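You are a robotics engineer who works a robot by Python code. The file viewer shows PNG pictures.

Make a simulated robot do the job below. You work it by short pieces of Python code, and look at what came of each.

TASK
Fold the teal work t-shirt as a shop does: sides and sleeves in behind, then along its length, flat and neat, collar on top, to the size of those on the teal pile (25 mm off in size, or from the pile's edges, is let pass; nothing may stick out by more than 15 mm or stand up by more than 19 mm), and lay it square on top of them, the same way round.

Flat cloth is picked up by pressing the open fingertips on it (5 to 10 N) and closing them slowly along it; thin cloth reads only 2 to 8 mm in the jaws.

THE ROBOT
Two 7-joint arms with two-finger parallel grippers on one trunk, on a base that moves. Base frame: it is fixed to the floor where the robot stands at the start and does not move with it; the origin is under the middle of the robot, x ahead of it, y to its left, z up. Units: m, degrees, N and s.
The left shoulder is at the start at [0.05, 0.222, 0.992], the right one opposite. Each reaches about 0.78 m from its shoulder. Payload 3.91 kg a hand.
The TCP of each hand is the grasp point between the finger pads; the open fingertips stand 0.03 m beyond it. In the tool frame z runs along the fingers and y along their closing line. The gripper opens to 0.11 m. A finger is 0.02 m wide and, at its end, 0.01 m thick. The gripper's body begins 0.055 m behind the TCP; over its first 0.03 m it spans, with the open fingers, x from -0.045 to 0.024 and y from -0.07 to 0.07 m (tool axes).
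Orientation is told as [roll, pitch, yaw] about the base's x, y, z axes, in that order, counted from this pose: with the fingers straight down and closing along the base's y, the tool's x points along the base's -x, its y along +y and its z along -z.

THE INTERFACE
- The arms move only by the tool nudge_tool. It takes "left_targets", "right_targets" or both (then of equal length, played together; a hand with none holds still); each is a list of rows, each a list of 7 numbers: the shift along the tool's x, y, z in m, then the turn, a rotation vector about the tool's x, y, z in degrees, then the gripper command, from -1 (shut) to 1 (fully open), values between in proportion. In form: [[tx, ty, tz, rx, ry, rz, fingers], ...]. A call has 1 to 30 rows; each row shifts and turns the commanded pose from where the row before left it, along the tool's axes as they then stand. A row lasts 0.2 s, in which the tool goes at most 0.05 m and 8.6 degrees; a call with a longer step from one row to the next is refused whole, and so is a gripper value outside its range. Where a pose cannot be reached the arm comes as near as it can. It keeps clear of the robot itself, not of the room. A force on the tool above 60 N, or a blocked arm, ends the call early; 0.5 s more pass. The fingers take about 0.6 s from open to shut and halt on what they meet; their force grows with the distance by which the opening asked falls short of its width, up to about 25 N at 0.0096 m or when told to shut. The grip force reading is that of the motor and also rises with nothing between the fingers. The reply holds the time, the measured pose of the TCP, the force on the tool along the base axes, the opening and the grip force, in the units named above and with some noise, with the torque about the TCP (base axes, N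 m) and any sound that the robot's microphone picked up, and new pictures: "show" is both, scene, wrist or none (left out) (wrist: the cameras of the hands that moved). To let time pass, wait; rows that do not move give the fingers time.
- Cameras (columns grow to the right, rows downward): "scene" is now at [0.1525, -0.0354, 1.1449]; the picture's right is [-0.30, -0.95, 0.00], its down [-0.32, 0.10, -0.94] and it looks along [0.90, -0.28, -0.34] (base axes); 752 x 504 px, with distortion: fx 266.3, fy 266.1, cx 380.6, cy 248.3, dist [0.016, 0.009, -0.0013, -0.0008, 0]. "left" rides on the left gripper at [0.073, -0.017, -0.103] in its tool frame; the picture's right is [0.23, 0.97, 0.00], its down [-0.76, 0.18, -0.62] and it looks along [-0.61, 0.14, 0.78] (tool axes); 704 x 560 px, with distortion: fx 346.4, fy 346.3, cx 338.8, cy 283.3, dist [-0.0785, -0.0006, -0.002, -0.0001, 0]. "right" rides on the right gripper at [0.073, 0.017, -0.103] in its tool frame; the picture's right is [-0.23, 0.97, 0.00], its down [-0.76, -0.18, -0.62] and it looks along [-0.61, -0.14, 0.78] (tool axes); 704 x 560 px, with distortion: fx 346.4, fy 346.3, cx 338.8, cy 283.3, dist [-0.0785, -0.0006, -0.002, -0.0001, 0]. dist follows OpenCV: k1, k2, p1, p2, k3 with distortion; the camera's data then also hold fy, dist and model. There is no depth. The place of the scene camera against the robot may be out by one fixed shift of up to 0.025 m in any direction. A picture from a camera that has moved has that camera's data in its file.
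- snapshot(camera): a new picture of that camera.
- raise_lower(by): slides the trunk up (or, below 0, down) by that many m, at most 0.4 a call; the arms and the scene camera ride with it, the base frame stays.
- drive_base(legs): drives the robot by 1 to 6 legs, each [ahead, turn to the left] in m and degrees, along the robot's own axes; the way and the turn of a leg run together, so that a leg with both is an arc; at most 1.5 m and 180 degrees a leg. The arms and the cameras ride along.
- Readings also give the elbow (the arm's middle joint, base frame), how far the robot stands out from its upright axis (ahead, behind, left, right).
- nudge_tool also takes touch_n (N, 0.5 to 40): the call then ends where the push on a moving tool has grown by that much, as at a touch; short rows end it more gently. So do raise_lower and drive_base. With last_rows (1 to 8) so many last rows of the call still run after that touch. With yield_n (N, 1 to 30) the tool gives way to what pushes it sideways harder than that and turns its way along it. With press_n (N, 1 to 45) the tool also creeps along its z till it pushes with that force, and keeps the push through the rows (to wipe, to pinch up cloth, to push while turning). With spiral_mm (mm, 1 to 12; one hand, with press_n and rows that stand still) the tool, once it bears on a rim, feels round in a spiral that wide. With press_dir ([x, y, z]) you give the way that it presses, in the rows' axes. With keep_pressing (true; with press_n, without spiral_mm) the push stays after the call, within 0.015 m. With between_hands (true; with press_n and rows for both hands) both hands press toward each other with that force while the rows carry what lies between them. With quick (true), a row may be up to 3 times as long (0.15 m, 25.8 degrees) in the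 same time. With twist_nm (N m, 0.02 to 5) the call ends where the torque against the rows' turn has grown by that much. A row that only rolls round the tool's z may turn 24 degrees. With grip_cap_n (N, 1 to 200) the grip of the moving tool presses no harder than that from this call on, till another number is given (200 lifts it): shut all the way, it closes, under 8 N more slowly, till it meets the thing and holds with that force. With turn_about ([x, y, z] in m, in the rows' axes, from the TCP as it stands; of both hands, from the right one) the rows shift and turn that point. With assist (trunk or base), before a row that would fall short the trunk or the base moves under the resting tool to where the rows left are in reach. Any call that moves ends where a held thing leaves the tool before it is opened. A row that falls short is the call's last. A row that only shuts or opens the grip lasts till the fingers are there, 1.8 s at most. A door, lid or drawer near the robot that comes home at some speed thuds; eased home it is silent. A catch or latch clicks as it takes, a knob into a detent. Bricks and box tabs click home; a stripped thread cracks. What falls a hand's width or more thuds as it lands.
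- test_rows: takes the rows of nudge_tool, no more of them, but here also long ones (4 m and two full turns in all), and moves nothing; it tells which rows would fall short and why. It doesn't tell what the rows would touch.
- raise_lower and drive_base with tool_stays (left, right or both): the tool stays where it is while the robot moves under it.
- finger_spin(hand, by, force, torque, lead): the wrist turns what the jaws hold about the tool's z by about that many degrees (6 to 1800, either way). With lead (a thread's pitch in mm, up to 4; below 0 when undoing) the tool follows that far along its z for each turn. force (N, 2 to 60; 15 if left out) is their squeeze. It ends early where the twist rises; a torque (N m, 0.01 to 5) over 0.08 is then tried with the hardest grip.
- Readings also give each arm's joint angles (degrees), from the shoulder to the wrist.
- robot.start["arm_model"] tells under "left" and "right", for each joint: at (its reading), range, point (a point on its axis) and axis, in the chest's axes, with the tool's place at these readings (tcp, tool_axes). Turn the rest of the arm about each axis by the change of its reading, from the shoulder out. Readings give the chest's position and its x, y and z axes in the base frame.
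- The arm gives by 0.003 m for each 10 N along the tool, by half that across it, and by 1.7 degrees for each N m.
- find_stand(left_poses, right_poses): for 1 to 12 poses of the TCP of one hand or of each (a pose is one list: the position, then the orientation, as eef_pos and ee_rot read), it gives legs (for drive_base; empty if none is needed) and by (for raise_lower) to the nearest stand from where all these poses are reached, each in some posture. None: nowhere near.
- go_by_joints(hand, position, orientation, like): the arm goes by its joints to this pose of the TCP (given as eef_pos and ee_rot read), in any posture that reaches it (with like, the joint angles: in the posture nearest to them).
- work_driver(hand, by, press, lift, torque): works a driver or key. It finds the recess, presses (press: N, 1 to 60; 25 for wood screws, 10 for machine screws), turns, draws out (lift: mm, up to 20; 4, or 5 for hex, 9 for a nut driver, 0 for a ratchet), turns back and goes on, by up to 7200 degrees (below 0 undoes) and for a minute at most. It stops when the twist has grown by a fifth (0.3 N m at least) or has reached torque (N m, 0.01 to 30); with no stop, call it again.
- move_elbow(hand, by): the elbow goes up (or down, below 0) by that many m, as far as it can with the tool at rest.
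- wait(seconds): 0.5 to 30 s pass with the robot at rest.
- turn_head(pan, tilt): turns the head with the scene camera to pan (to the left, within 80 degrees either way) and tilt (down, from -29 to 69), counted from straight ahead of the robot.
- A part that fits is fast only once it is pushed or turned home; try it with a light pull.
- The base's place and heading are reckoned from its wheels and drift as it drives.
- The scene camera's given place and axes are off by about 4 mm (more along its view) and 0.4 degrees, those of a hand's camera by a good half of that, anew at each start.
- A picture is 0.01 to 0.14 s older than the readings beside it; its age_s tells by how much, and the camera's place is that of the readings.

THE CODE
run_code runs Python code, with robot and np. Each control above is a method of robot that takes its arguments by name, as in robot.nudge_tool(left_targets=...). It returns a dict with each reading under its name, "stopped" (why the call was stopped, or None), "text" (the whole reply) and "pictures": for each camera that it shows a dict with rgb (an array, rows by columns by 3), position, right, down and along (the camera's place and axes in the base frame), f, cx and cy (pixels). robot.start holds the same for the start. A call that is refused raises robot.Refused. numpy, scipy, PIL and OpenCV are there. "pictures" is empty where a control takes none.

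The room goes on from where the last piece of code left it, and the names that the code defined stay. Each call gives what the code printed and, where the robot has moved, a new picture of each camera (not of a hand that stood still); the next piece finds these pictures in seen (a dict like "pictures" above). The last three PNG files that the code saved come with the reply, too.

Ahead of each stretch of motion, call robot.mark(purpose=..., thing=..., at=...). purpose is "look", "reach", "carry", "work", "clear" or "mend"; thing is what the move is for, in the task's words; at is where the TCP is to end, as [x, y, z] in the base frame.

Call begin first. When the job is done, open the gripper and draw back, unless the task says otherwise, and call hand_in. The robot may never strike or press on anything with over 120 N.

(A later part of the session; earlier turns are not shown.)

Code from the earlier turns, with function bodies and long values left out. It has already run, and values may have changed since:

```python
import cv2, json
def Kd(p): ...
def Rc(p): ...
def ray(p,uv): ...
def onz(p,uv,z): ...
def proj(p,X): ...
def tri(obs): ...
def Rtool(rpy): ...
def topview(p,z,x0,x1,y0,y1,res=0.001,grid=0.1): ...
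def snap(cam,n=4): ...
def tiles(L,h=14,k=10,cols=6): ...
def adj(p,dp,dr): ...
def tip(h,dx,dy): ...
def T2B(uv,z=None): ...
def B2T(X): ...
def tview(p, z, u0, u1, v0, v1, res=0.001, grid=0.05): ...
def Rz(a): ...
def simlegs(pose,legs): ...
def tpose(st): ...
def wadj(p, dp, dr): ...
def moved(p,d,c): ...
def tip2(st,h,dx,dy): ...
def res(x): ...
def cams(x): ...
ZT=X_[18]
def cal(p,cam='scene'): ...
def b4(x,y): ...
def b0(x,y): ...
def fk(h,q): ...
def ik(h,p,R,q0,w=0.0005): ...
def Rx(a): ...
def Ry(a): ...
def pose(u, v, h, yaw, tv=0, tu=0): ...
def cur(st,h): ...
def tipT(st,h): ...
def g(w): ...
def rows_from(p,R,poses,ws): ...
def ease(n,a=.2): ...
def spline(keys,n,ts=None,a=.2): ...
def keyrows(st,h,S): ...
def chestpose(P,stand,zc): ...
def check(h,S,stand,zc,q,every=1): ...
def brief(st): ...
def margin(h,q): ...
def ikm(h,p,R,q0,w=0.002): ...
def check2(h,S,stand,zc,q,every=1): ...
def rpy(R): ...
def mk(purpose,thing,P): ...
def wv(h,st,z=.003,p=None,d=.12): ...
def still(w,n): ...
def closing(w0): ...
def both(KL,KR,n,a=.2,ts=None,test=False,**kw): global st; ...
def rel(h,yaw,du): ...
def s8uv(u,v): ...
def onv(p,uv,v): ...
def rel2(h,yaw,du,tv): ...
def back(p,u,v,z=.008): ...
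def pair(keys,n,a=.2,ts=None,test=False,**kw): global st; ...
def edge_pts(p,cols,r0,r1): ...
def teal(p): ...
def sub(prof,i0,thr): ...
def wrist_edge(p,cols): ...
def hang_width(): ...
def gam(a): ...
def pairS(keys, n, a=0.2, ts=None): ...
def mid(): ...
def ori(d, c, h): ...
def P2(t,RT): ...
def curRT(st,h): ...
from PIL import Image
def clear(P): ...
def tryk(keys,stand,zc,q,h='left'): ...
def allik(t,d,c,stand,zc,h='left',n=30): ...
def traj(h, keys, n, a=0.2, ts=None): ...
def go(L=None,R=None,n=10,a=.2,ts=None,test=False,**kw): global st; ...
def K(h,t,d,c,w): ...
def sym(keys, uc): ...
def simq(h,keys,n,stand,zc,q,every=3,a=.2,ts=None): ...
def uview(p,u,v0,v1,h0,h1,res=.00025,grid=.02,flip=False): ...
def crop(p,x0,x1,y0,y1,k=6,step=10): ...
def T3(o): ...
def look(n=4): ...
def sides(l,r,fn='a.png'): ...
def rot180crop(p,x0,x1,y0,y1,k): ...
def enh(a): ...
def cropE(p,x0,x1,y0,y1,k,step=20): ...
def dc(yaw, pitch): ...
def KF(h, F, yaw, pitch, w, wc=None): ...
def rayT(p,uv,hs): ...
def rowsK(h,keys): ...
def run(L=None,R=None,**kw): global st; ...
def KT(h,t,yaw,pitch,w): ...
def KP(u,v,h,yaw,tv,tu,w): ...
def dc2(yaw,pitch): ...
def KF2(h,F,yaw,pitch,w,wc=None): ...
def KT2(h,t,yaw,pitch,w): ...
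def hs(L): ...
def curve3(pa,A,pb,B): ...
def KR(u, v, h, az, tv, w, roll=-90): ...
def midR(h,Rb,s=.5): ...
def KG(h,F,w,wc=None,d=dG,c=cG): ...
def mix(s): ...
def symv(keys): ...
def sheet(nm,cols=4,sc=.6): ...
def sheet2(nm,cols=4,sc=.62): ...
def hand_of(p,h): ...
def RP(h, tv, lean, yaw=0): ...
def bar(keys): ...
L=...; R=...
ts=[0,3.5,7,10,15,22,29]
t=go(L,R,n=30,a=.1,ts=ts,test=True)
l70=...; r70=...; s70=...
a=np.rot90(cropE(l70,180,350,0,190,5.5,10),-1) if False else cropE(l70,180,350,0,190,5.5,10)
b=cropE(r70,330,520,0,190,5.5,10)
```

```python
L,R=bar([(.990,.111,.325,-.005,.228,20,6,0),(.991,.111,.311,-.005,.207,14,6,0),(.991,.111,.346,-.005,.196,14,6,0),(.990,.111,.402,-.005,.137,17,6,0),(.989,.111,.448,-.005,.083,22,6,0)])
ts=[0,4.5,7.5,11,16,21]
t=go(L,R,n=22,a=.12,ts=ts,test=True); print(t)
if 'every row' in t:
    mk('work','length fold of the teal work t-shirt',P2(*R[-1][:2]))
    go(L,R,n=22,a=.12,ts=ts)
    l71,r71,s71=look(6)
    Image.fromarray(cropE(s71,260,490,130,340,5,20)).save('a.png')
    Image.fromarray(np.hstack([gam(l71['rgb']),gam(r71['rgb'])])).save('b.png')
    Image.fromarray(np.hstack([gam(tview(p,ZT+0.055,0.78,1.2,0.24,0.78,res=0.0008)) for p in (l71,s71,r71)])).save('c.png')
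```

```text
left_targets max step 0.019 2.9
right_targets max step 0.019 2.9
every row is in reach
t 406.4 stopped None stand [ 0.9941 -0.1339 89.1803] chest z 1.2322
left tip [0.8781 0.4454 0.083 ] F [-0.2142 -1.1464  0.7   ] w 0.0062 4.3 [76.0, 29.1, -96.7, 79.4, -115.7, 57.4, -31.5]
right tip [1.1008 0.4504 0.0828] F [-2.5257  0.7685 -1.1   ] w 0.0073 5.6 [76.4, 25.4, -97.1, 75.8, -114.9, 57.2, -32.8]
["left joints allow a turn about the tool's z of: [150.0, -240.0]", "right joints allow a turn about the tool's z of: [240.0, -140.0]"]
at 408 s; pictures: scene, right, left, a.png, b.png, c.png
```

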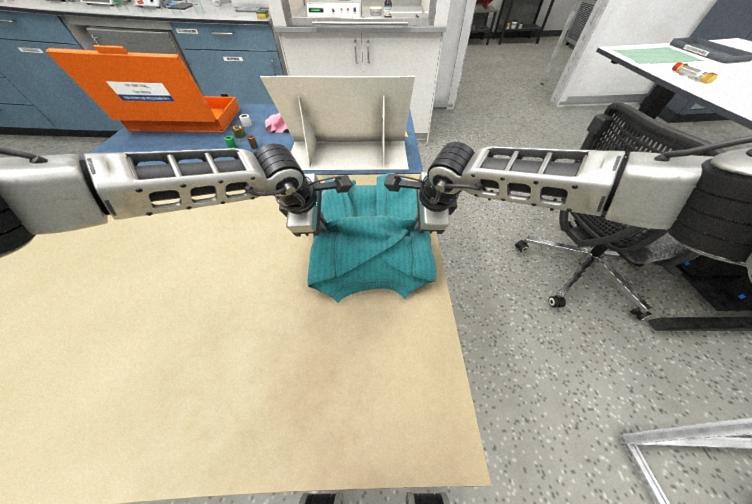

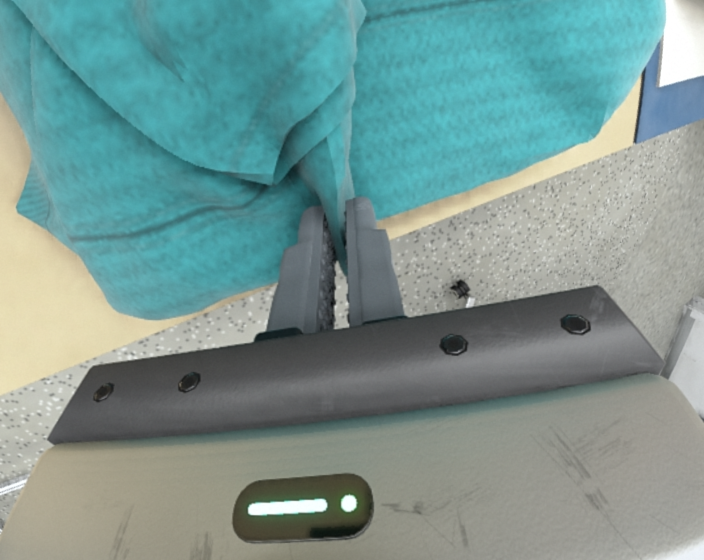

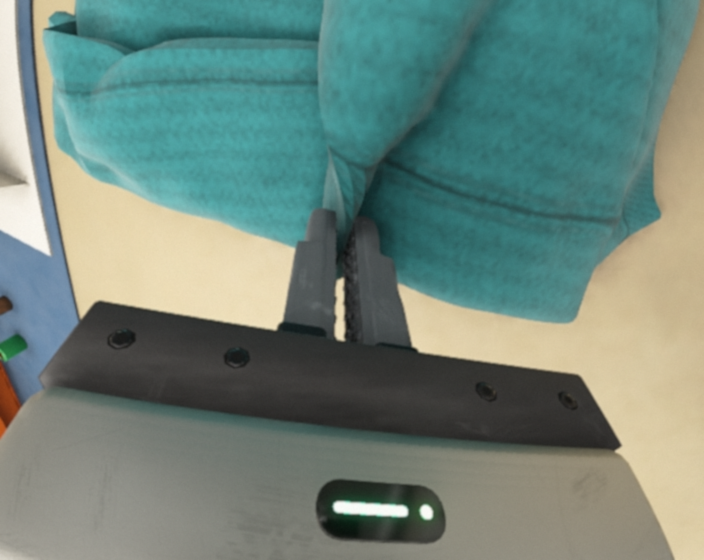

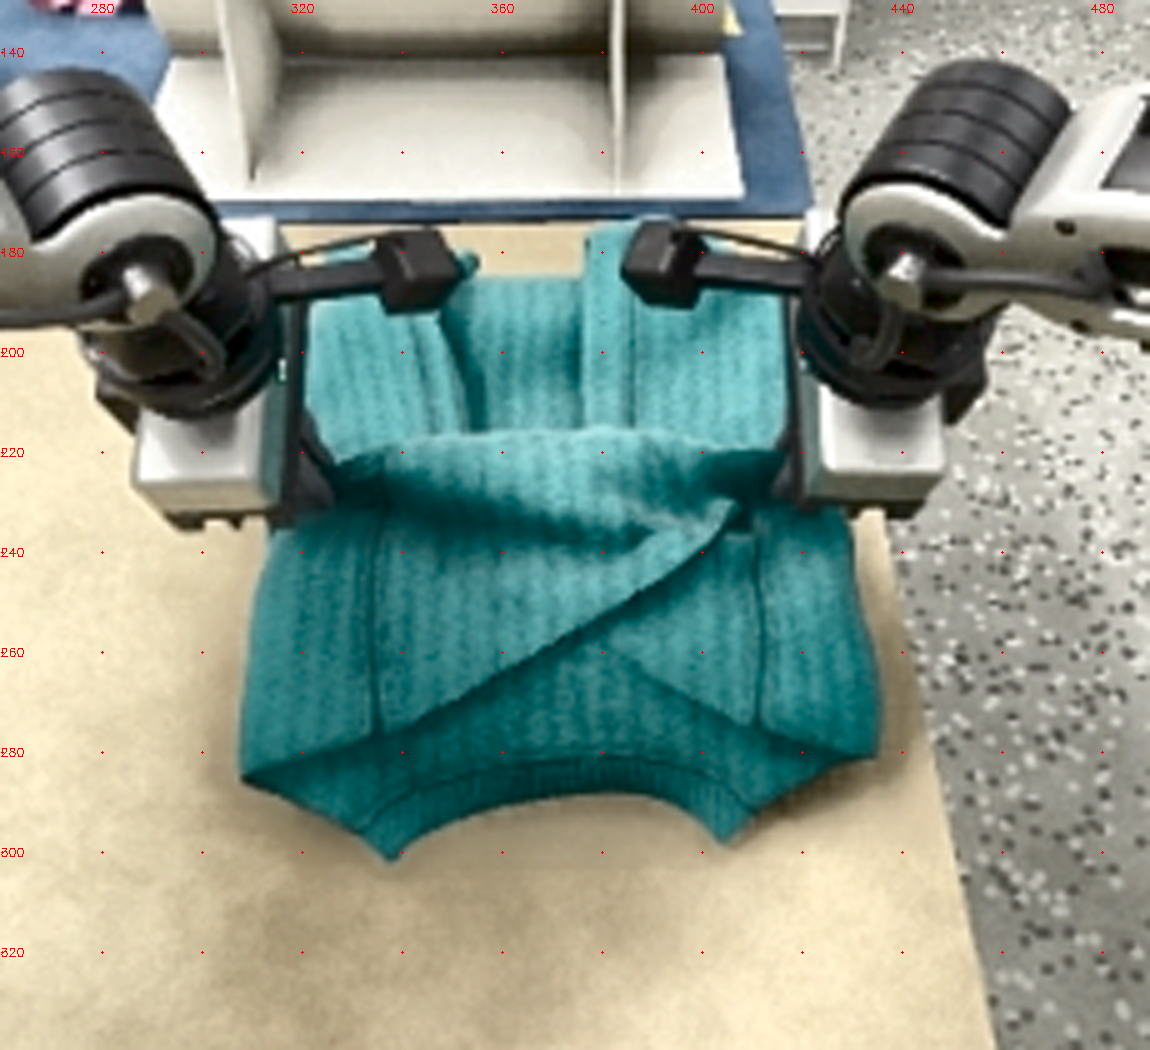

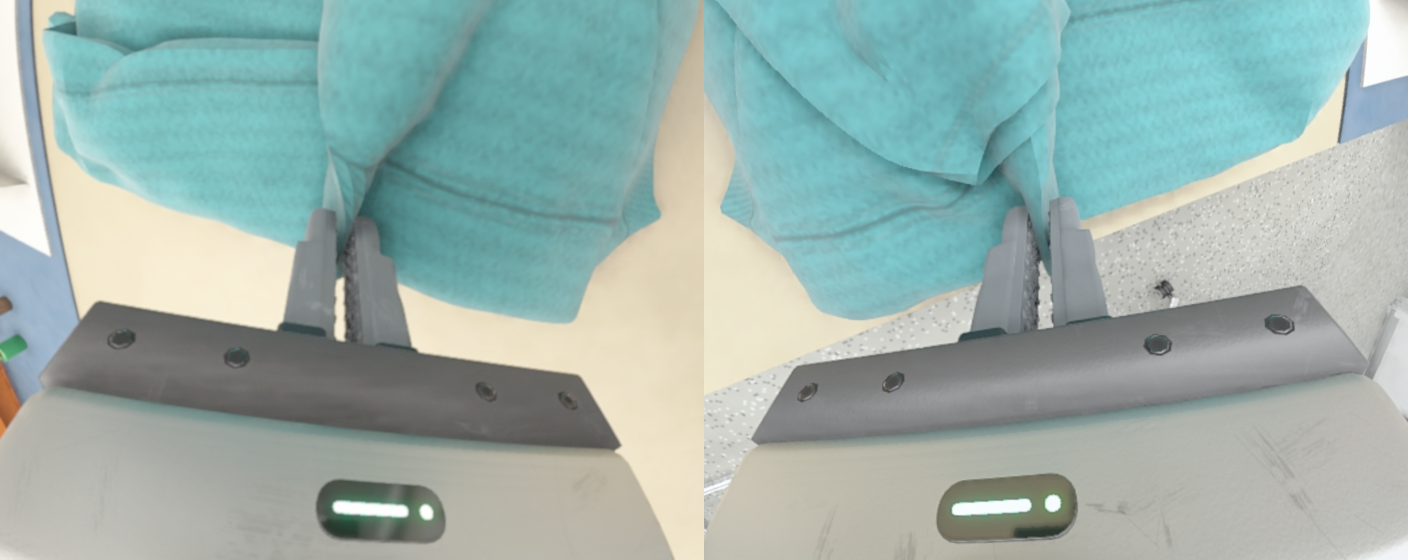

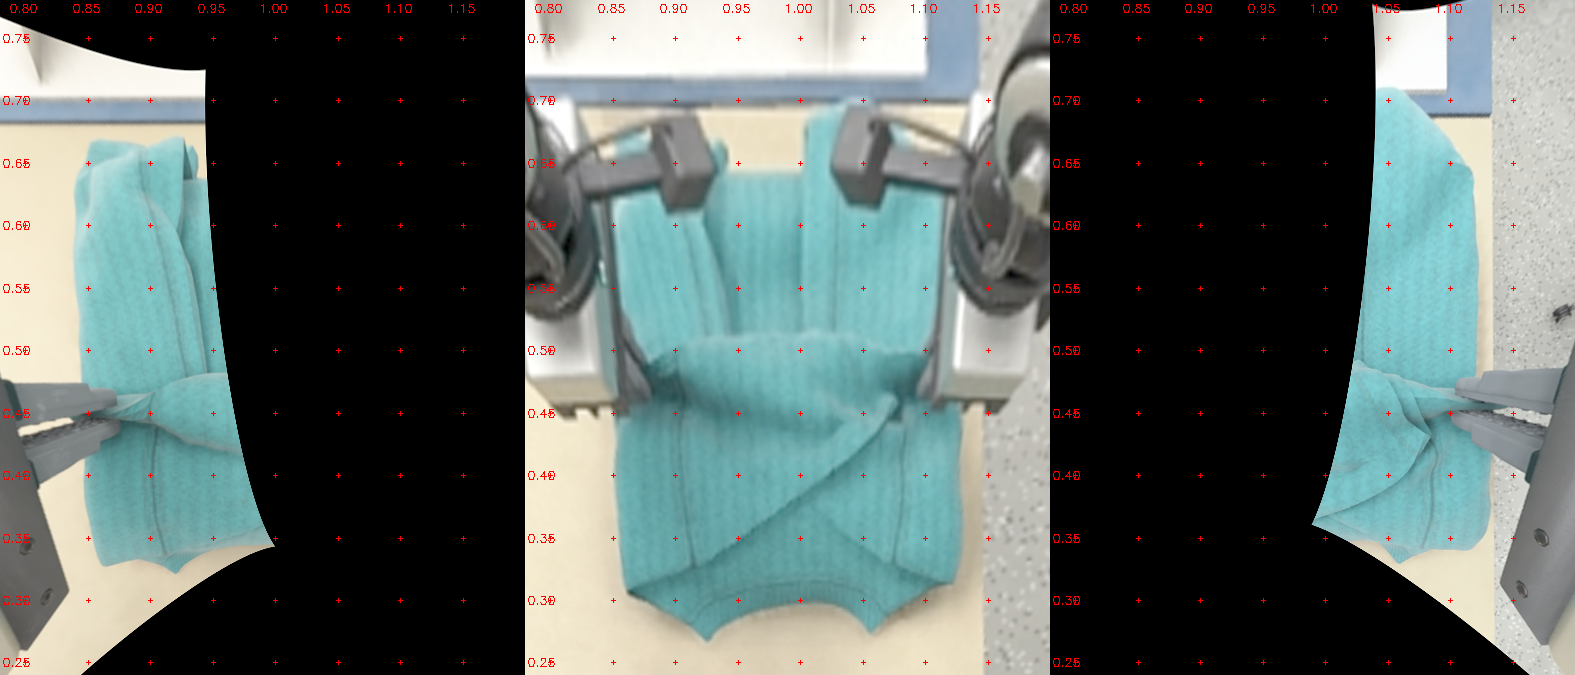

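```python
Image.fromarray(hs([cropE(l71,30,230,0,230,4.6,10),cropE(r71,480,690,0,230,4.6,10)])).save('a.png')
Image.fromarray(hs([cropE(l71,480,704,120,350,4,20),cropE(r71,0,230,120,350,4,20)])).save('b.png')
for p in (l71,r71): print(B2T(p['position'])-[0,0,ZT])
print('L inner corner',T3([(l70,(191.5,41.5)),(l71,(44,30))]))
print('L tip',T3([(s71,(337.5,301.5)),(l71,(661,215))]))
print('R tip',T3([(s71,(404.5,298)),(r71,(17,212))]))
print('L corner',T3([(s71,(307.5,285)),(l71,(576,319))]))
```

```text
[0.9363 0.4091 0.2198]
[1.0439 0.4149 0.2182]
L inner corner (array([0.9264, 0.7164, 0.025 ]), [0.0019, 0.0019])
L tip (array([0.9167, 0.2956, 0.0063]), [0.0001, 0.0001])
R tip (array([1.0633, 0.303 , 0.0049]), [0.0009, 0.0009])
L corner (array([0.8559, 0.3179, 0.0382]), [0.0007, 0.0007])
at 408 s; pictures: a.png, b.png
```

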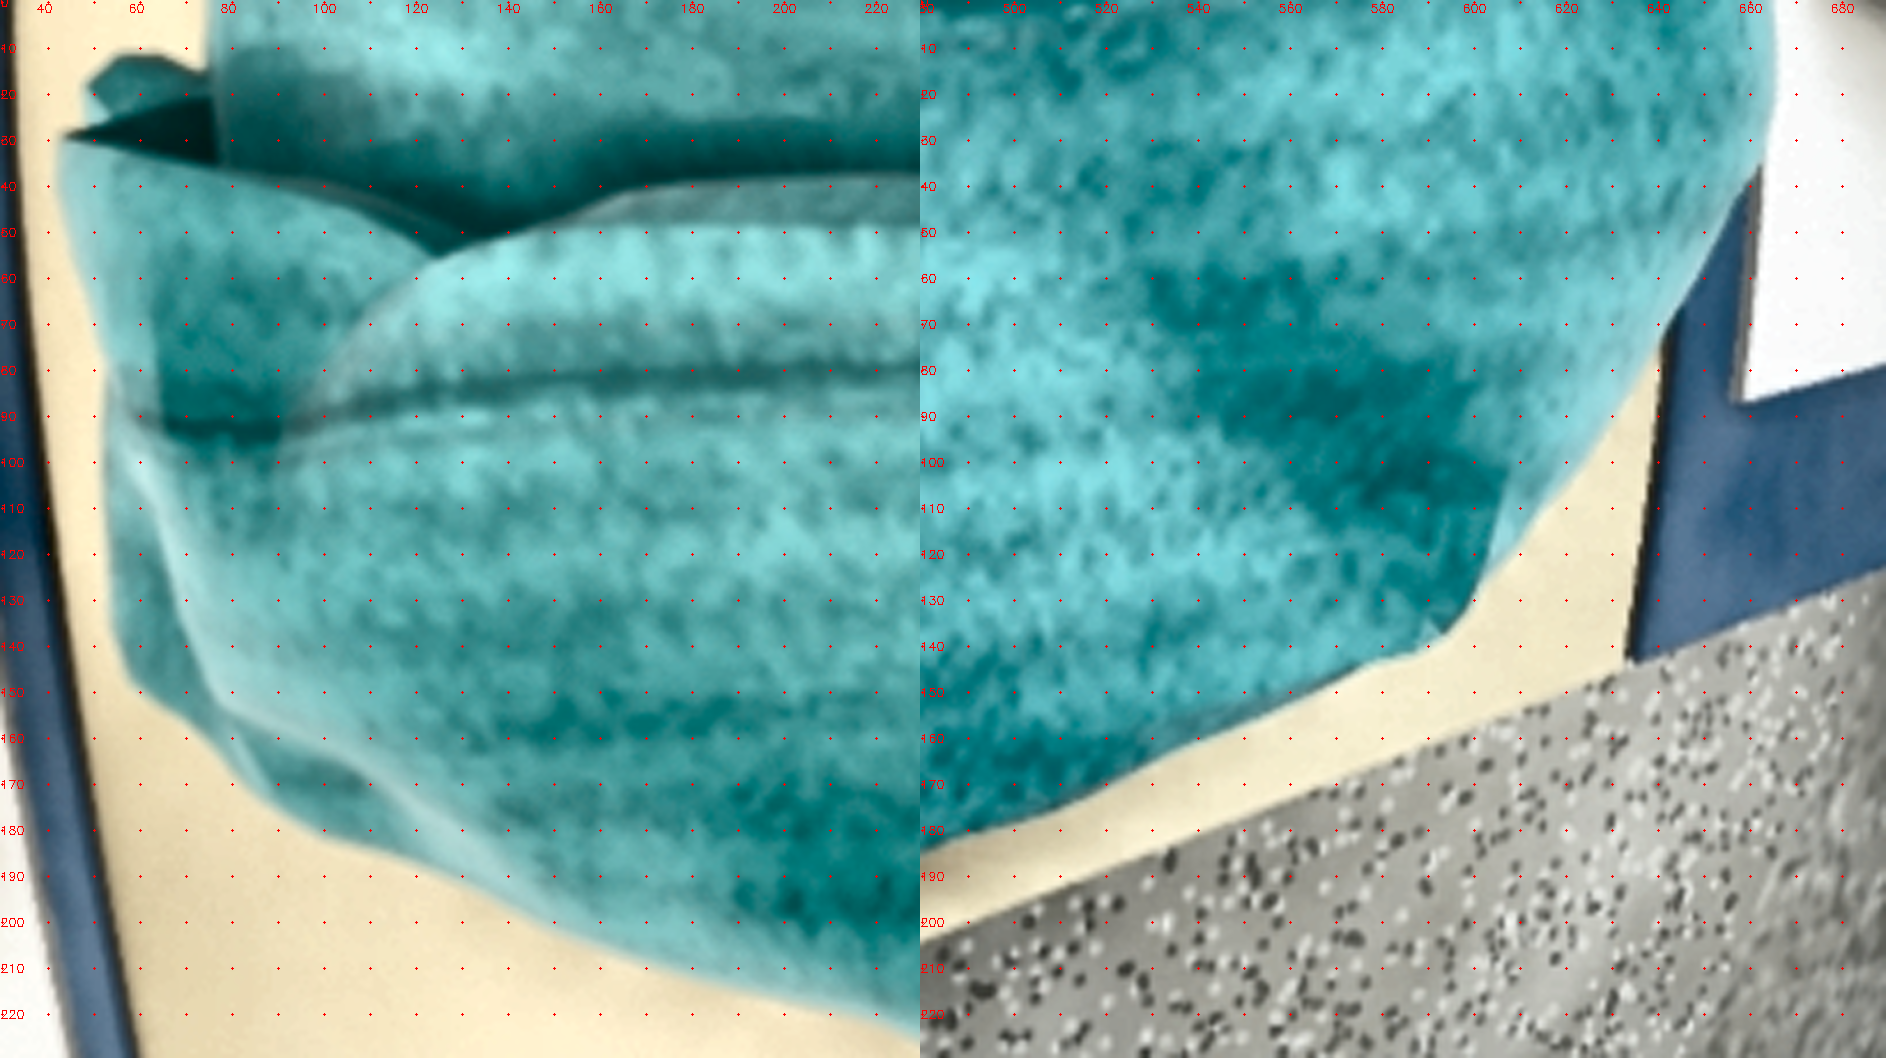

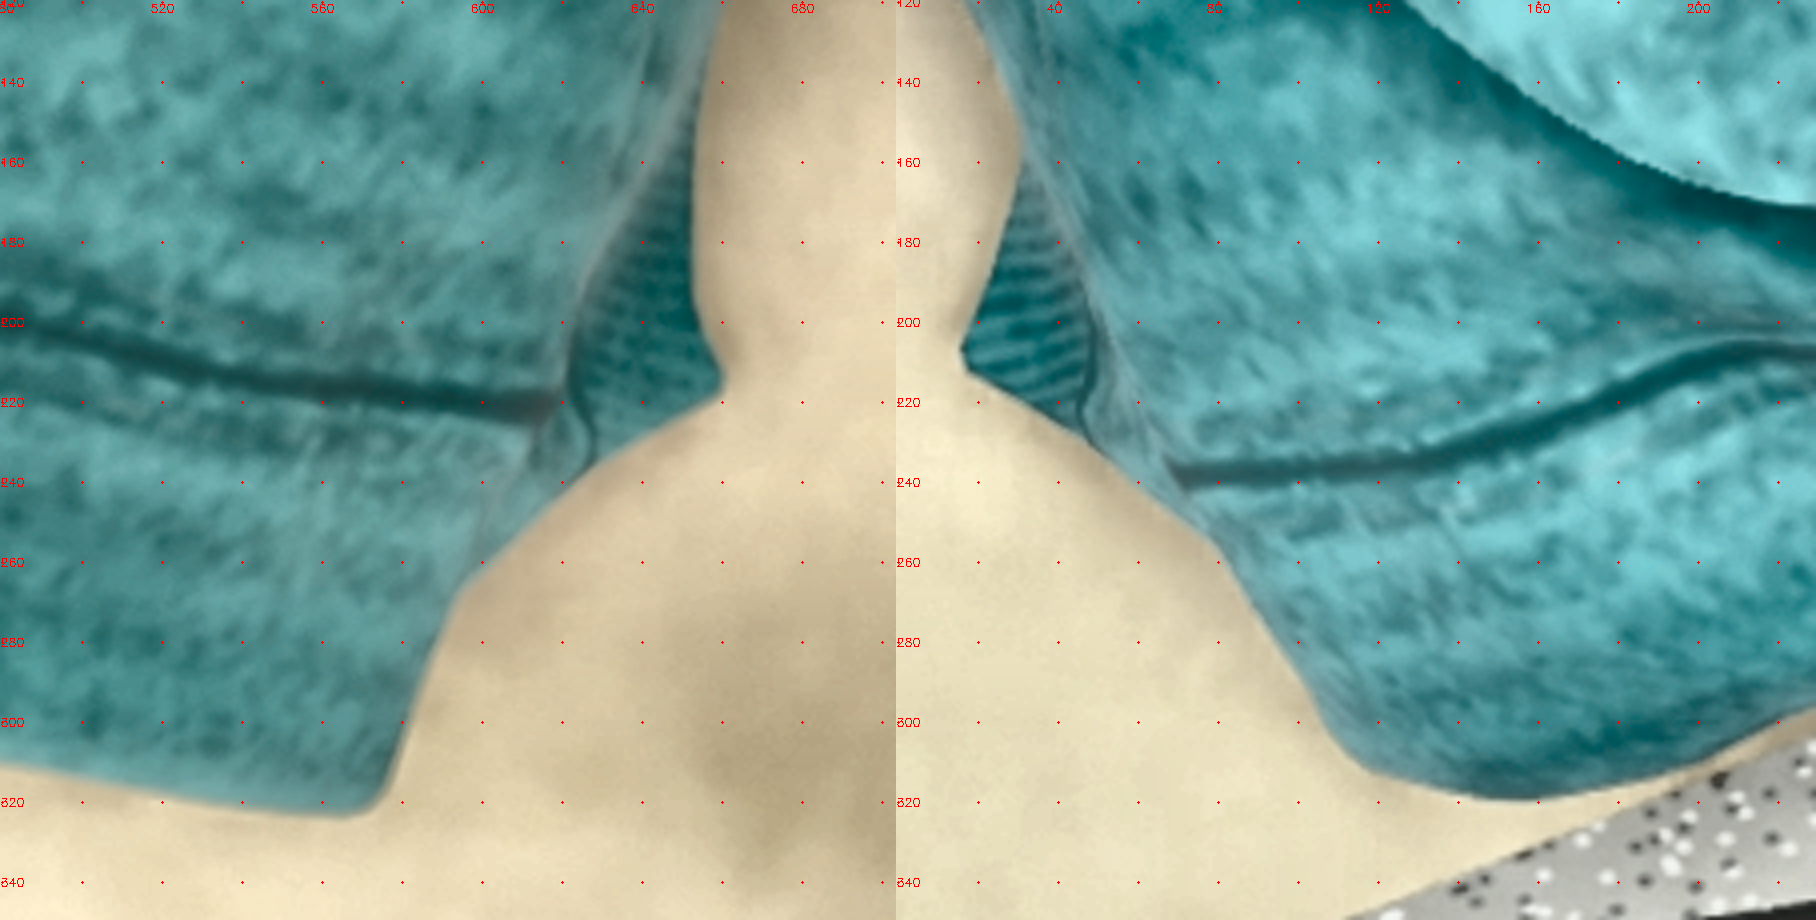

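```python
L,R=bar([(.989,.111,.448,-.005,.084,22,6,.034),(.989,.116,.44,-.005,.118,24,8,.036),(.987,.125,.48,-.003,.165,36,16,.02),(.984,.115,.555,0,.16,52,22,0.004)])
ts=[0,3.5,7,11,16]
t=go(L,R,n=17,a=.1,ts=ts,test=True); print(t)
if 'every row' in t:
    mk('reach','hem flaps of the teal work t-shirt',P2(*R[-1][:2]))
    go(L,R,n=17,a=.1,ts=ts)
    l72,r72,s72=look(6)
    Image.fromarray(cropE(s72,260,490,130,340,5,20)).save('a.png')
    Image.fromarray(np.hstack([enh(gam(l72['rgb'])),enh(gam(r72['rgb']))])).save('b.png')
    Image.fromarray(np.hstack([gam(tview(p,ZT+0.055,0.78,1.2,0.24,0.78,res=0.0008)) for p in (l72,s72,r72)])).save('c.png')
```

```text
left_targets max step 0.019 3.7
right_targets max step 0.018 3.7
every row is in reach
t 412.4 stopped None stand [ 0.9941 -0.1339 89.1803] chest z 1.2326
left tip [0.8685 0.5548 0.1603] F [ 0.2171 -1.7329 -0.5   ] w 0.0046 0.0 [73.6, 34.1, -91.5, 72.4, -128.4, 24.1, -39.8]
right tip [1.099  0.5553 0.1601] F [ 2.1293 -0.2757  0.1   ] w 0.0037 0.0 [73.6, 29.8, -91.4, 69.7, -127.9, 24.1, -40.7]
["left joints allow a turn about the tool's z of: [200.0, -280.0]", "right joints allow a turn about the tool's z of: [280.0, -200.0]"]
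at 412 s; pictures: scene, right, left, a.png, b.png, c.png
```

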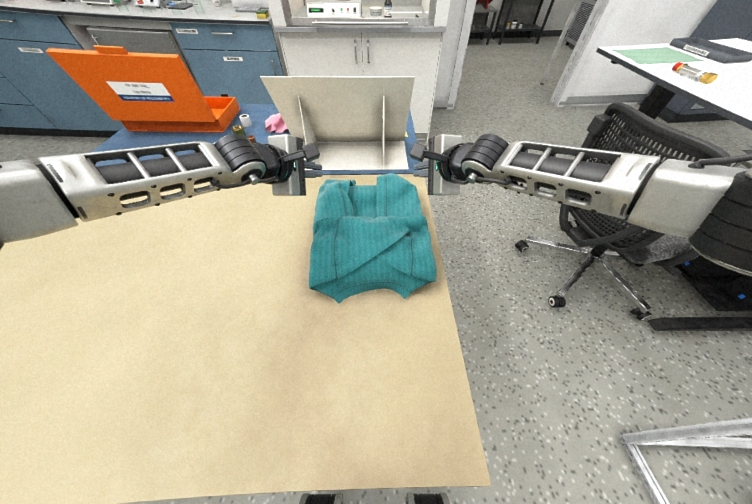

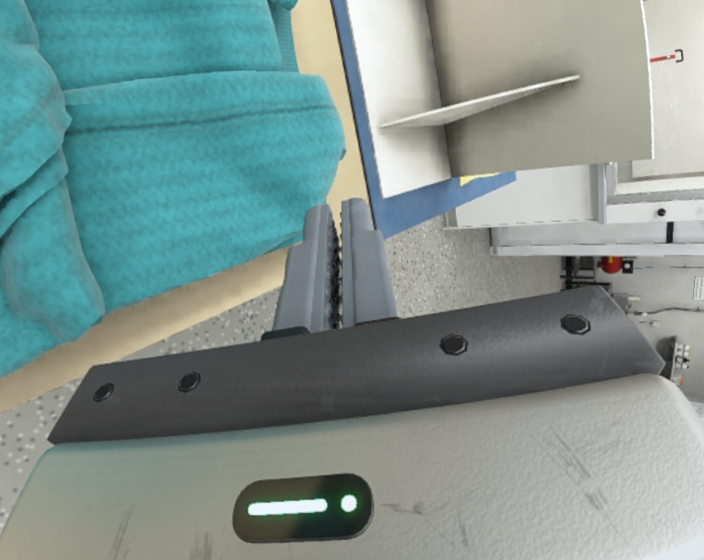

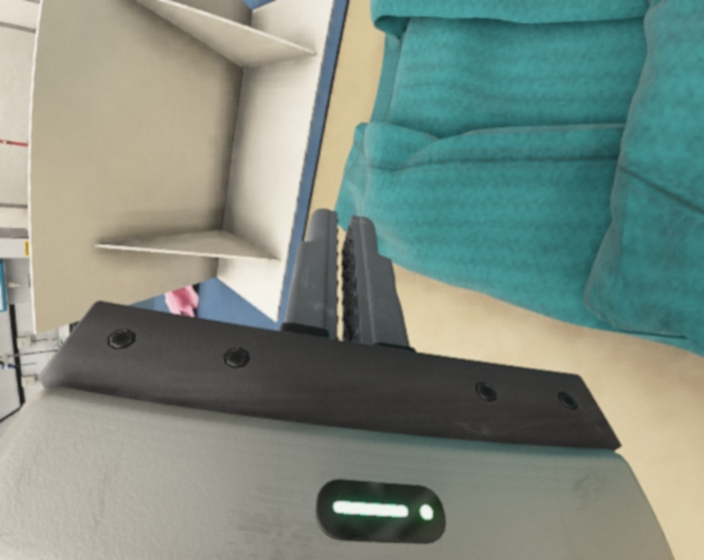

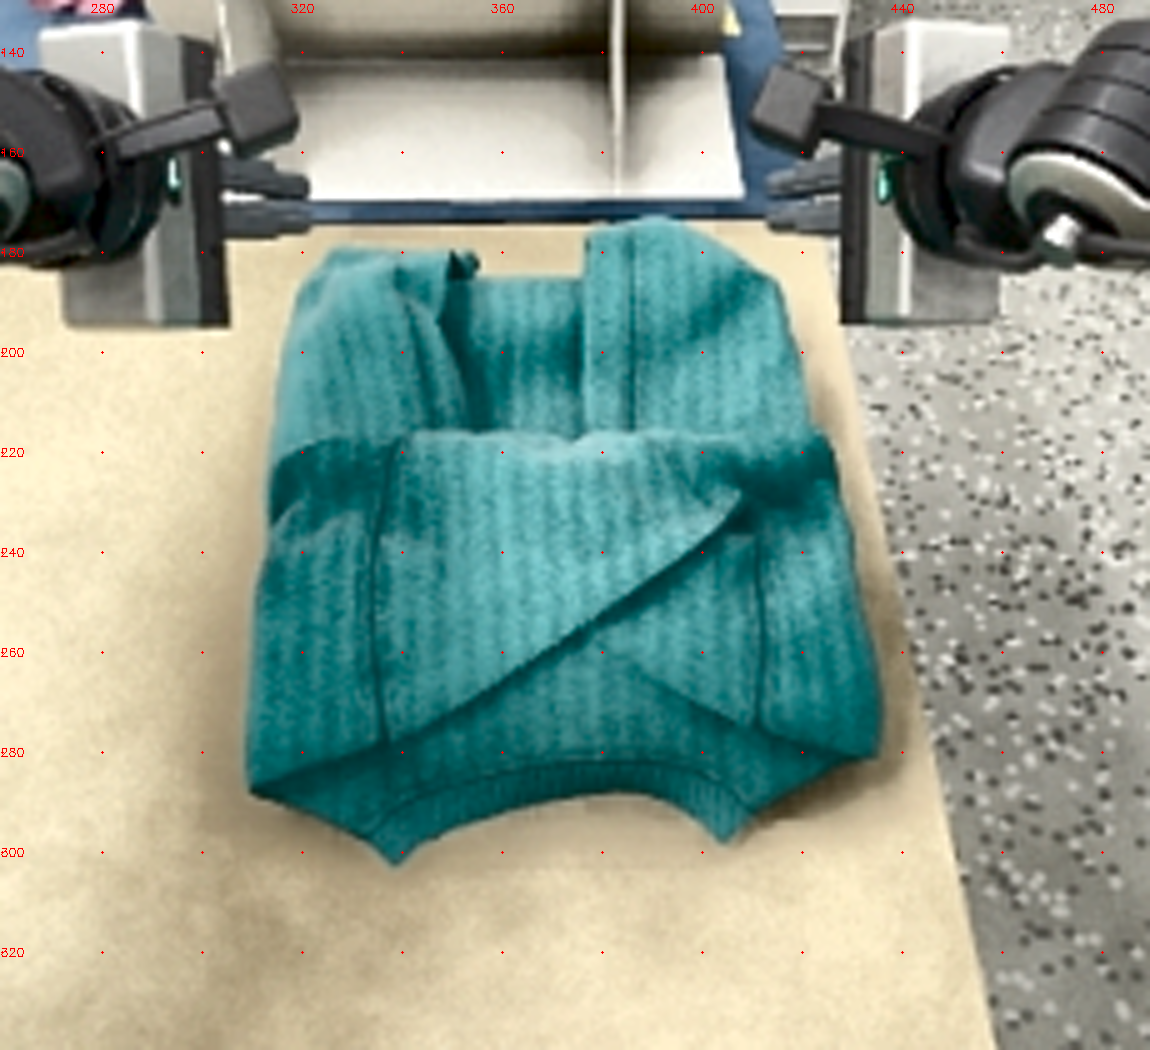

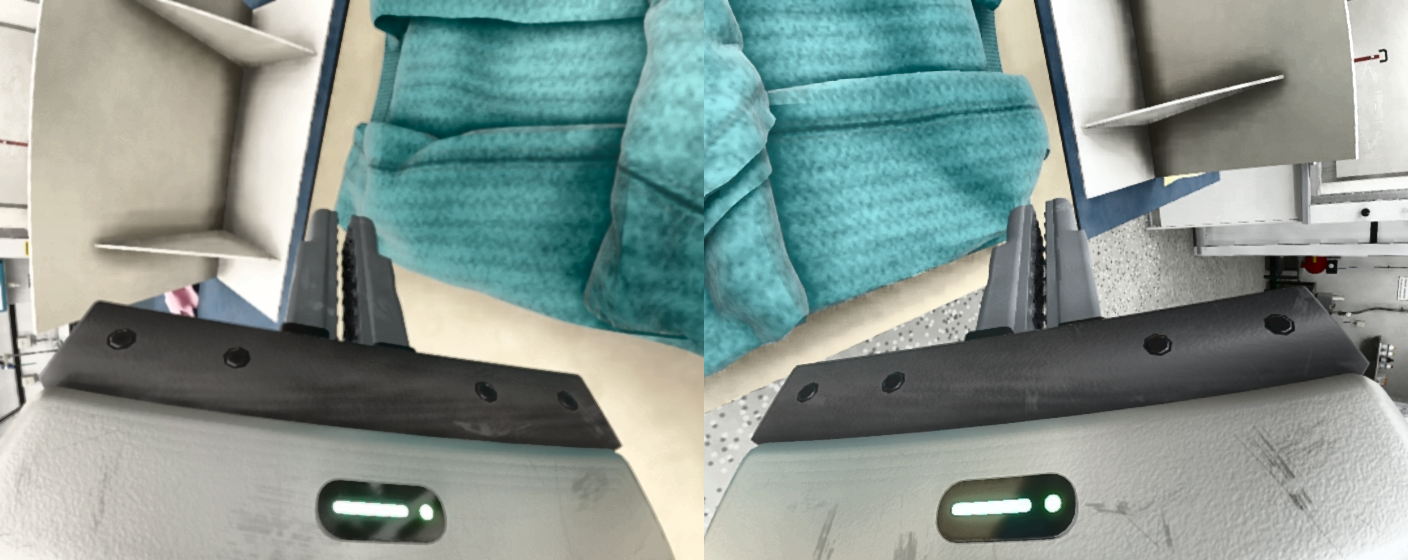

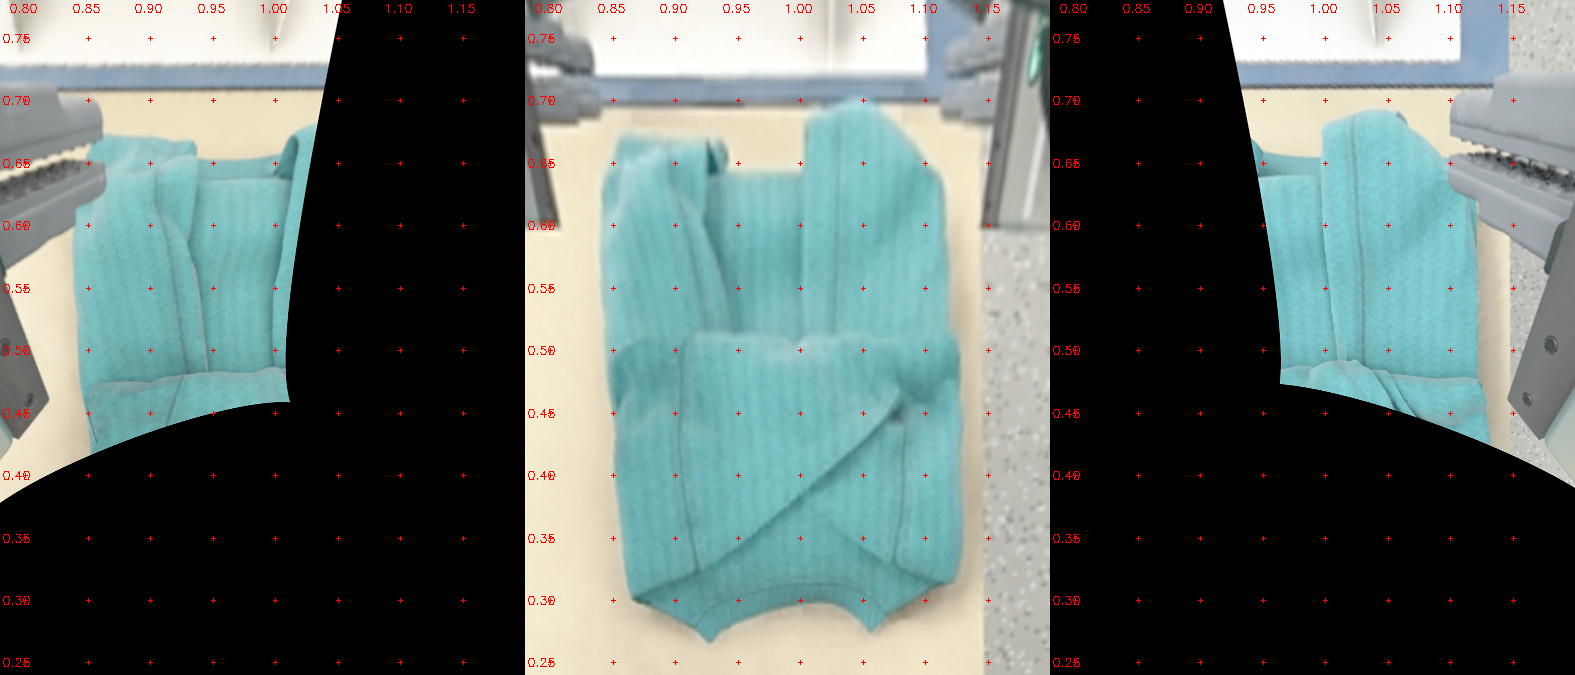

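```python
Image.fromarray(hs([cropE(l72,320,520,0,270,4.2,10),cropE(r72,190,390,0,270,4.2,10)])).save('a.png')
Image.fromarray(cropE(s72,305,435,165,225,13,5)).save('b.png')
for p in (l72,r72): print(B2T(p['position'])-[0,0,ZT])
def sweep(pa,pb,u0,u1,v0,v1,hs_,res=.001,win=21):
    def prep(p,h):
        a=tview(p,ZT+h,u0,u1,v0,v1,res,grid=0).astype(np.float32); m=(a.sum(2)>10).astype(np.float32); a=np.log(a[...,1]+5)
        a=cv2.GaussianBlur(a,(0,0),1.5)-cv2.GaussianBlur(a,(0,0),8); return a,cv2.erode(m,np.ones((15,15)))
    C=[]
    for h in hs_:
        (a,ma),(b,mb)=prep(pa,h),prep(pb,h); f=lambda x:cv2.GaussianBlur(x,(0,0),win/3)
        C.append(f(a*b)/np.sqrt(f(a*a)*f(b*b)+1e-10)*ma*mb)
    C=np.array(C); return np.array(hs_)[C.argmax(0)],C.max(0)
hs_=np.arange(.02,.12,.002)
for nm,pa,pb,us in (('lr',l72,r72,(.95,.97,.99,1.01)),('ls',l72,s72,(.86,.88,.90,.92,.94)),('rs',r72,s72,(1.0,1.02,1.04,1.06,1.08,1.10))):
    H,Cm=sweep(pa,pb,.8,1.2,.45,.75,hs_)
    print(nm)
    for v in np.arange(.69,.49,-.02): print(round(v,2),['%3d(%d)'%(H[int((.75-v)*1000),int((u-.8)*1000)]*1000,Cm[int((.75-v)*1000),int((u-.8)*1000)]*10) for u in us])
```

```text
[0.8872 0.4463 0.2668]
[1.0838 0.4475 0.2652]
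lr
0.69 [' 43(5)', ' 37(8)', ' 53(9)', ' 61(6)']
0.67 [' 49(7)', ' 49(6)', ' 71(8)', ' 71(4)']
0.65 [' 20(1)', ' 69(4)', ' 65(6)', ' 35(4)']
0.63 [' 43(0)', ' 49(4)', ' 33(7)', ' 63(5)']
0.61 [' 33(1)', ' 31(5)', ' 31(3)', ' 59(5)']
0.59 [' 31(0)', ' 67(3)', ' 61(3)', ' 49(3)']
0.57 [' 25(0)', ' 35(1)', ' 55(2)', ' 41(4)']
0.55 [' 22(0)', ' 53(4)', ' 47(3)', ' 39(5)']
0.53 [' 20(0)', ' 49(6)', ' 23(3)', ' 37(5)']
0.51 [' 20(0)', ' 37(5)', ' 39(3)', ' 39(5)']
ls
0.69 ['107(8)', ' 43(5)', ' 43(5)', ' 20(5)', '111(6)']
0.67 ['117(7)', ' 53(6)', ' 55(4)', ' 59(3)', '117(4)']
0.65 ['117(3)', ' 57(6)', ' 79(1)', ' 37(2)', ' 73(2)']
0.63 ['101(2)', ' 65(4)', ' 71(1)', ' 93(2)', ' 85(5)']
0.61 [' 20(7)', ' 75(6)', ' 83(8)', ' 83(7)', ' 81(6)']
0.59 [' 27(7)', ' 45(6)', ' 85(7)', ' 77(8)', ' 59(7)']
0.57 [' 51(7)', ' 55(7)', ' 69(7)', ' 63(9)', ' 55(9)']
0.55 [' 59(5)', ' 59(6)', ' 65(8)', ' 59(9)', ' 51(8)']
0.53 [' 59(7)', ' 57(6)', ' 53(7)', ' 59(8)', ' 53(6)']
0.51 [' 61(4)', ' 59(6)', ' 61(7)', ' 59(3)', ' 59(3)']
rs
0.69 [' 69(3)', ' 69(3)', ' 49(4)', ' 20(3)', ' 95(3)', ' 37(2)']
0.67 [' 59(4)', ' 61(0)', ' 61(2)', '107(2)', ' 61(4)', ' 49(3)']
0.65 [' 67(4)', ' 69(4)', ' 69(5)', ' 67(3)', ' 69(8)', ' 20(3)']
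0.63 [' 91(3)', ' 75(6)', ' 73(8)', ' 71(7)', ' 47(6)', ' 59(4)']
0.61 [' 63(8)', ' 69(8)', ' 69(8)', ' 67(7)', ' 61(9)', ' 25(6)']
0.59 [' 59(8)', ' 65(8)', ' 63(8)', ' 57(7)', ' 65(8)', ' 43(5)']
0.57 [' 53(8)', ' 55(8)', ' 55(7)', ' 39(8)', ' 95(7)', ' 22(7)']
0.55 [' 45(8)', ' 45(9)', ' 45(9)', ' 41(8)', ' 49(6)', ' 37(5)']
0.53 [' 45(5)', ' 45(7)', ' 47(7)', ' 39(4)', ' 55(4)', ' 51(4)']
0.51 [' 27(5)', '117(4)', ' 57(3)', ' 97(6)', '105(6)', ' 57(4)']
at 412 s; pictures: a.png, b.png
```

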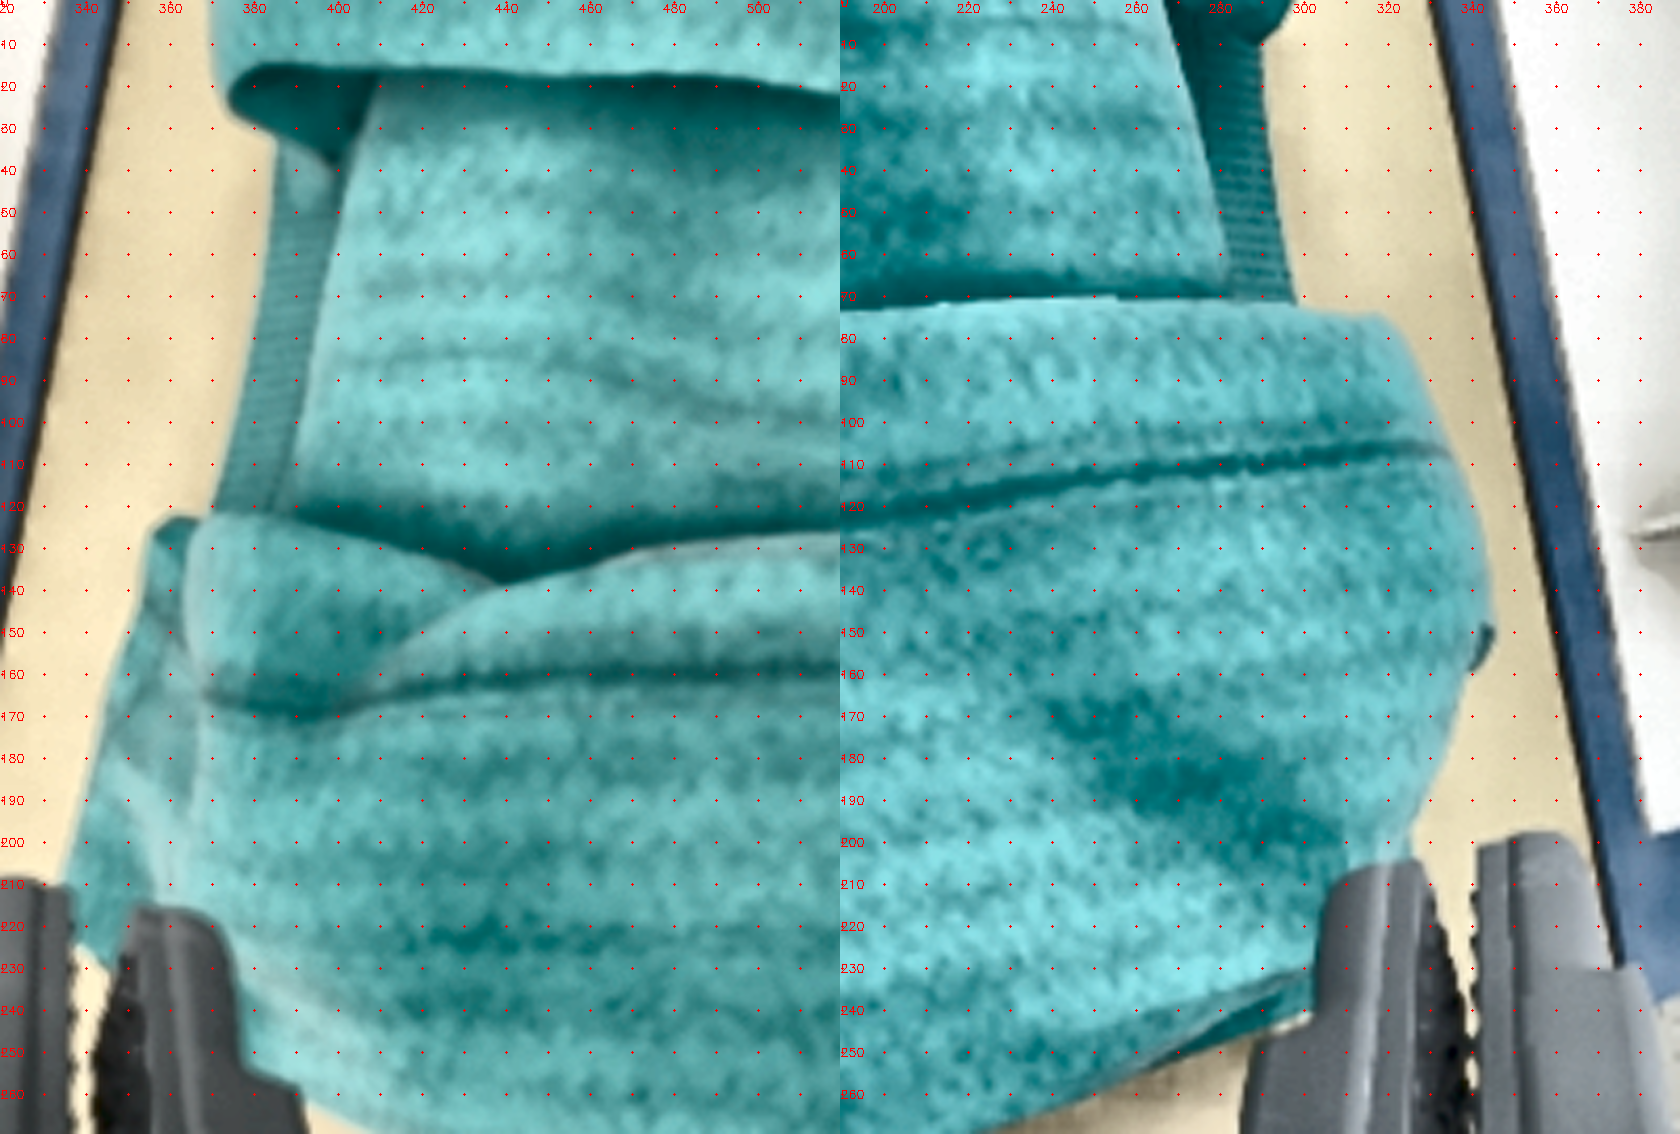

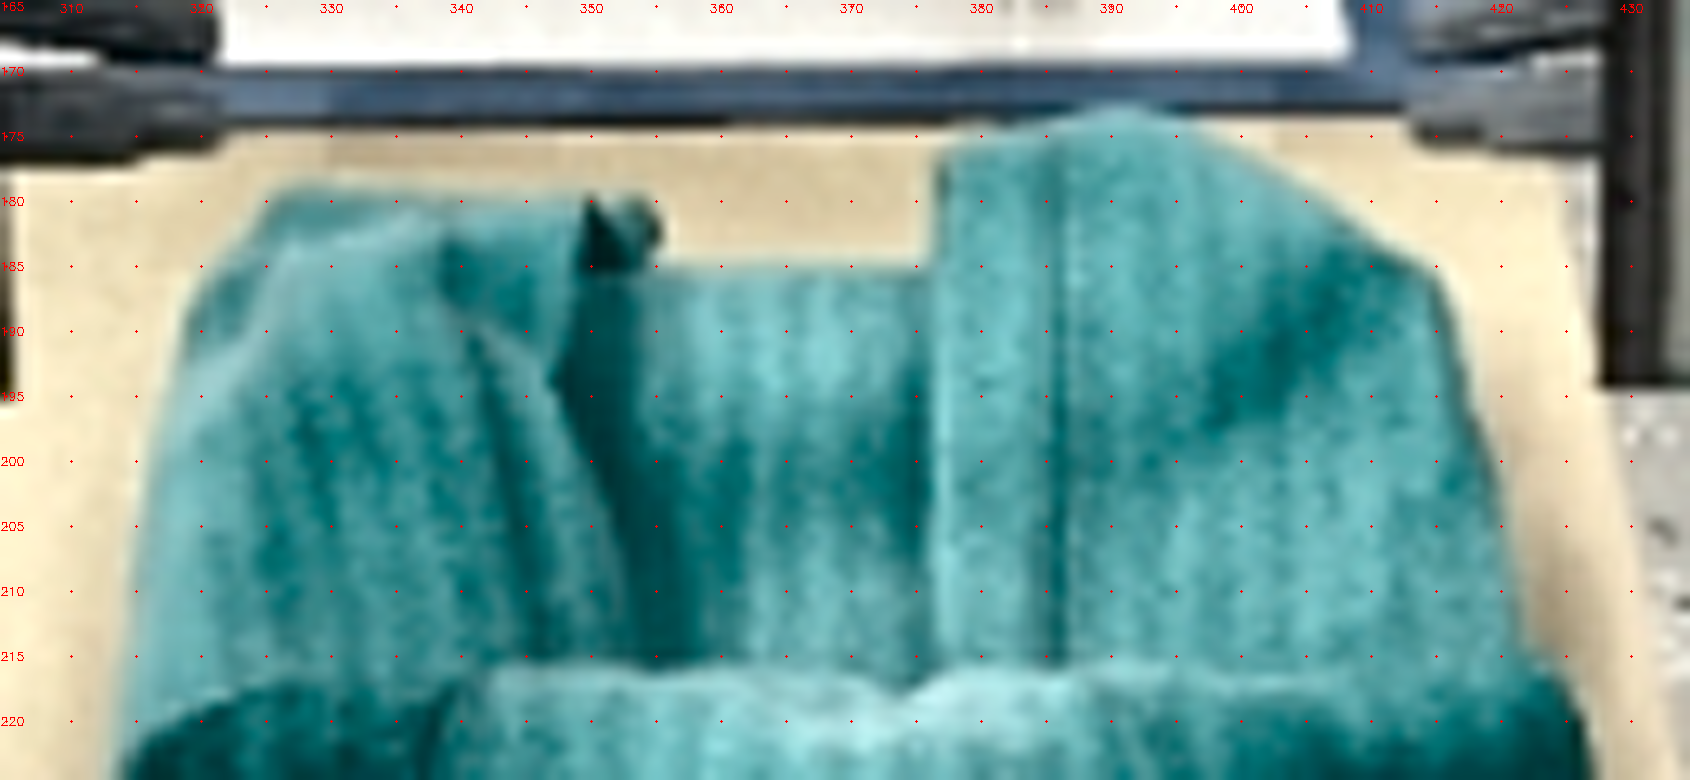

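```python
print('L seam top',T3([(l71,(616,220)),(s71,(335,276.5))]))
print('R seam top',T3([(r71,(69,237)),(s71,(411,274))]))
curve3(l71,[(590,219),(550,215),(510,208),(470,196),(430,180),(400,165)],s71,[(335,276.5),(334,265),(334,250),(335,238),(336,228)])
curve3(r71,[(100,237),(130,235),(160,226),(190,211),(220,207),(250,200)],s71,[(411,274),(412.3,262),(411.8,250),(411,238)])
Image.fromarray(hs([cropE(l72,520,704,100,380,3.5,20),cropE(r72,0,184,100,400,3.5,20)])).save('a.png')
# hem edge in the centre, and stitching
Image.fromarray(hs([cropE(l72,365,455,10,135,8,10),cropE(r72,225,315,0,125,8,10)])).save('b.png')
print('centre edge',T3([(l72,(396,60)),(r72,(276,40))]))
curve3(l72,[(404,30),(397,60),(392,90),(388,115)],r72,[(268,0),(273,25),(278,50),(283,68)])
curve3(l72,[(385,40),(383,70),(378,100)],r72,[(290,10),(293,40),(298,70)])
```

```text
L seam top (array([0.9124, 0.333 , 0.047 ]), [0.0006, 0.0006])
R seam top (array([1.0769, 0.338 , 0.0462]), [0.0009, 0.0009])
[590. 219.] [0.912  0.3517 0.0696] [0.0, 0.0]
[550. 215.] [0.916  0.3775 0.1095] [0.0002, 0.0002]
[510. 208.] [0.9167 0.3904 0.1189] [0.0009, 0.0009]
[470. 196.] [0.9163 0.4015 0.1187] [0.001, 0.001]
[430. 180.] [0.9118 0.4143 0.095 ] [0.0006, 0.0006]
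[400. 165.] [ 0.8925  0.4402 -0.0127] [0.0, 0.0]
[100. 237.] [1.0789 0.3562 0.063 ] [0.0001, 0.0001]
[130. 235.] [1.0778 0.373  0.0816] [0.0, 0.0]
[160. 226.] [1.0781 0.3845 0.083 ] [0.0, 0.0]
[190. 211.] [1.0807 0.3944 0.0662] [0.0, 0.0]
[220. 207.] [1.0789 0.4074 0.0835] [0.0, 0.0]
[250. 200.] [1.0819 0.419  0.0729] [0.0011, 0.0011]
centre edge (array([0.9789, 0.6311, 0.0641]), [0.0004, 0.0004])
[404.  30.] [0.9874 0.6111 0.0855] [0.0, 0.0]
[397.  60.] [0.9742 0.6213 0.0745] [0.0, 0.0]
[392.  90.] [0.966  0.6496 0.0423] [0.0006, 0.0006]
[388. 115.] [0.9542 0.6737 0.0146] [0.0014, 0.0014]
[385.  40.] [0.9866 0.6323 0.0787] [0.0, 0.0]
[383.  70.] [0.985  0.671  0.0362] [0.0014, 0.0014]
[378. 100.] [0.9701 0.6988 0.0067] [0.0024, 0.0024]
at 412 s; pictures: a.png, b.png
```

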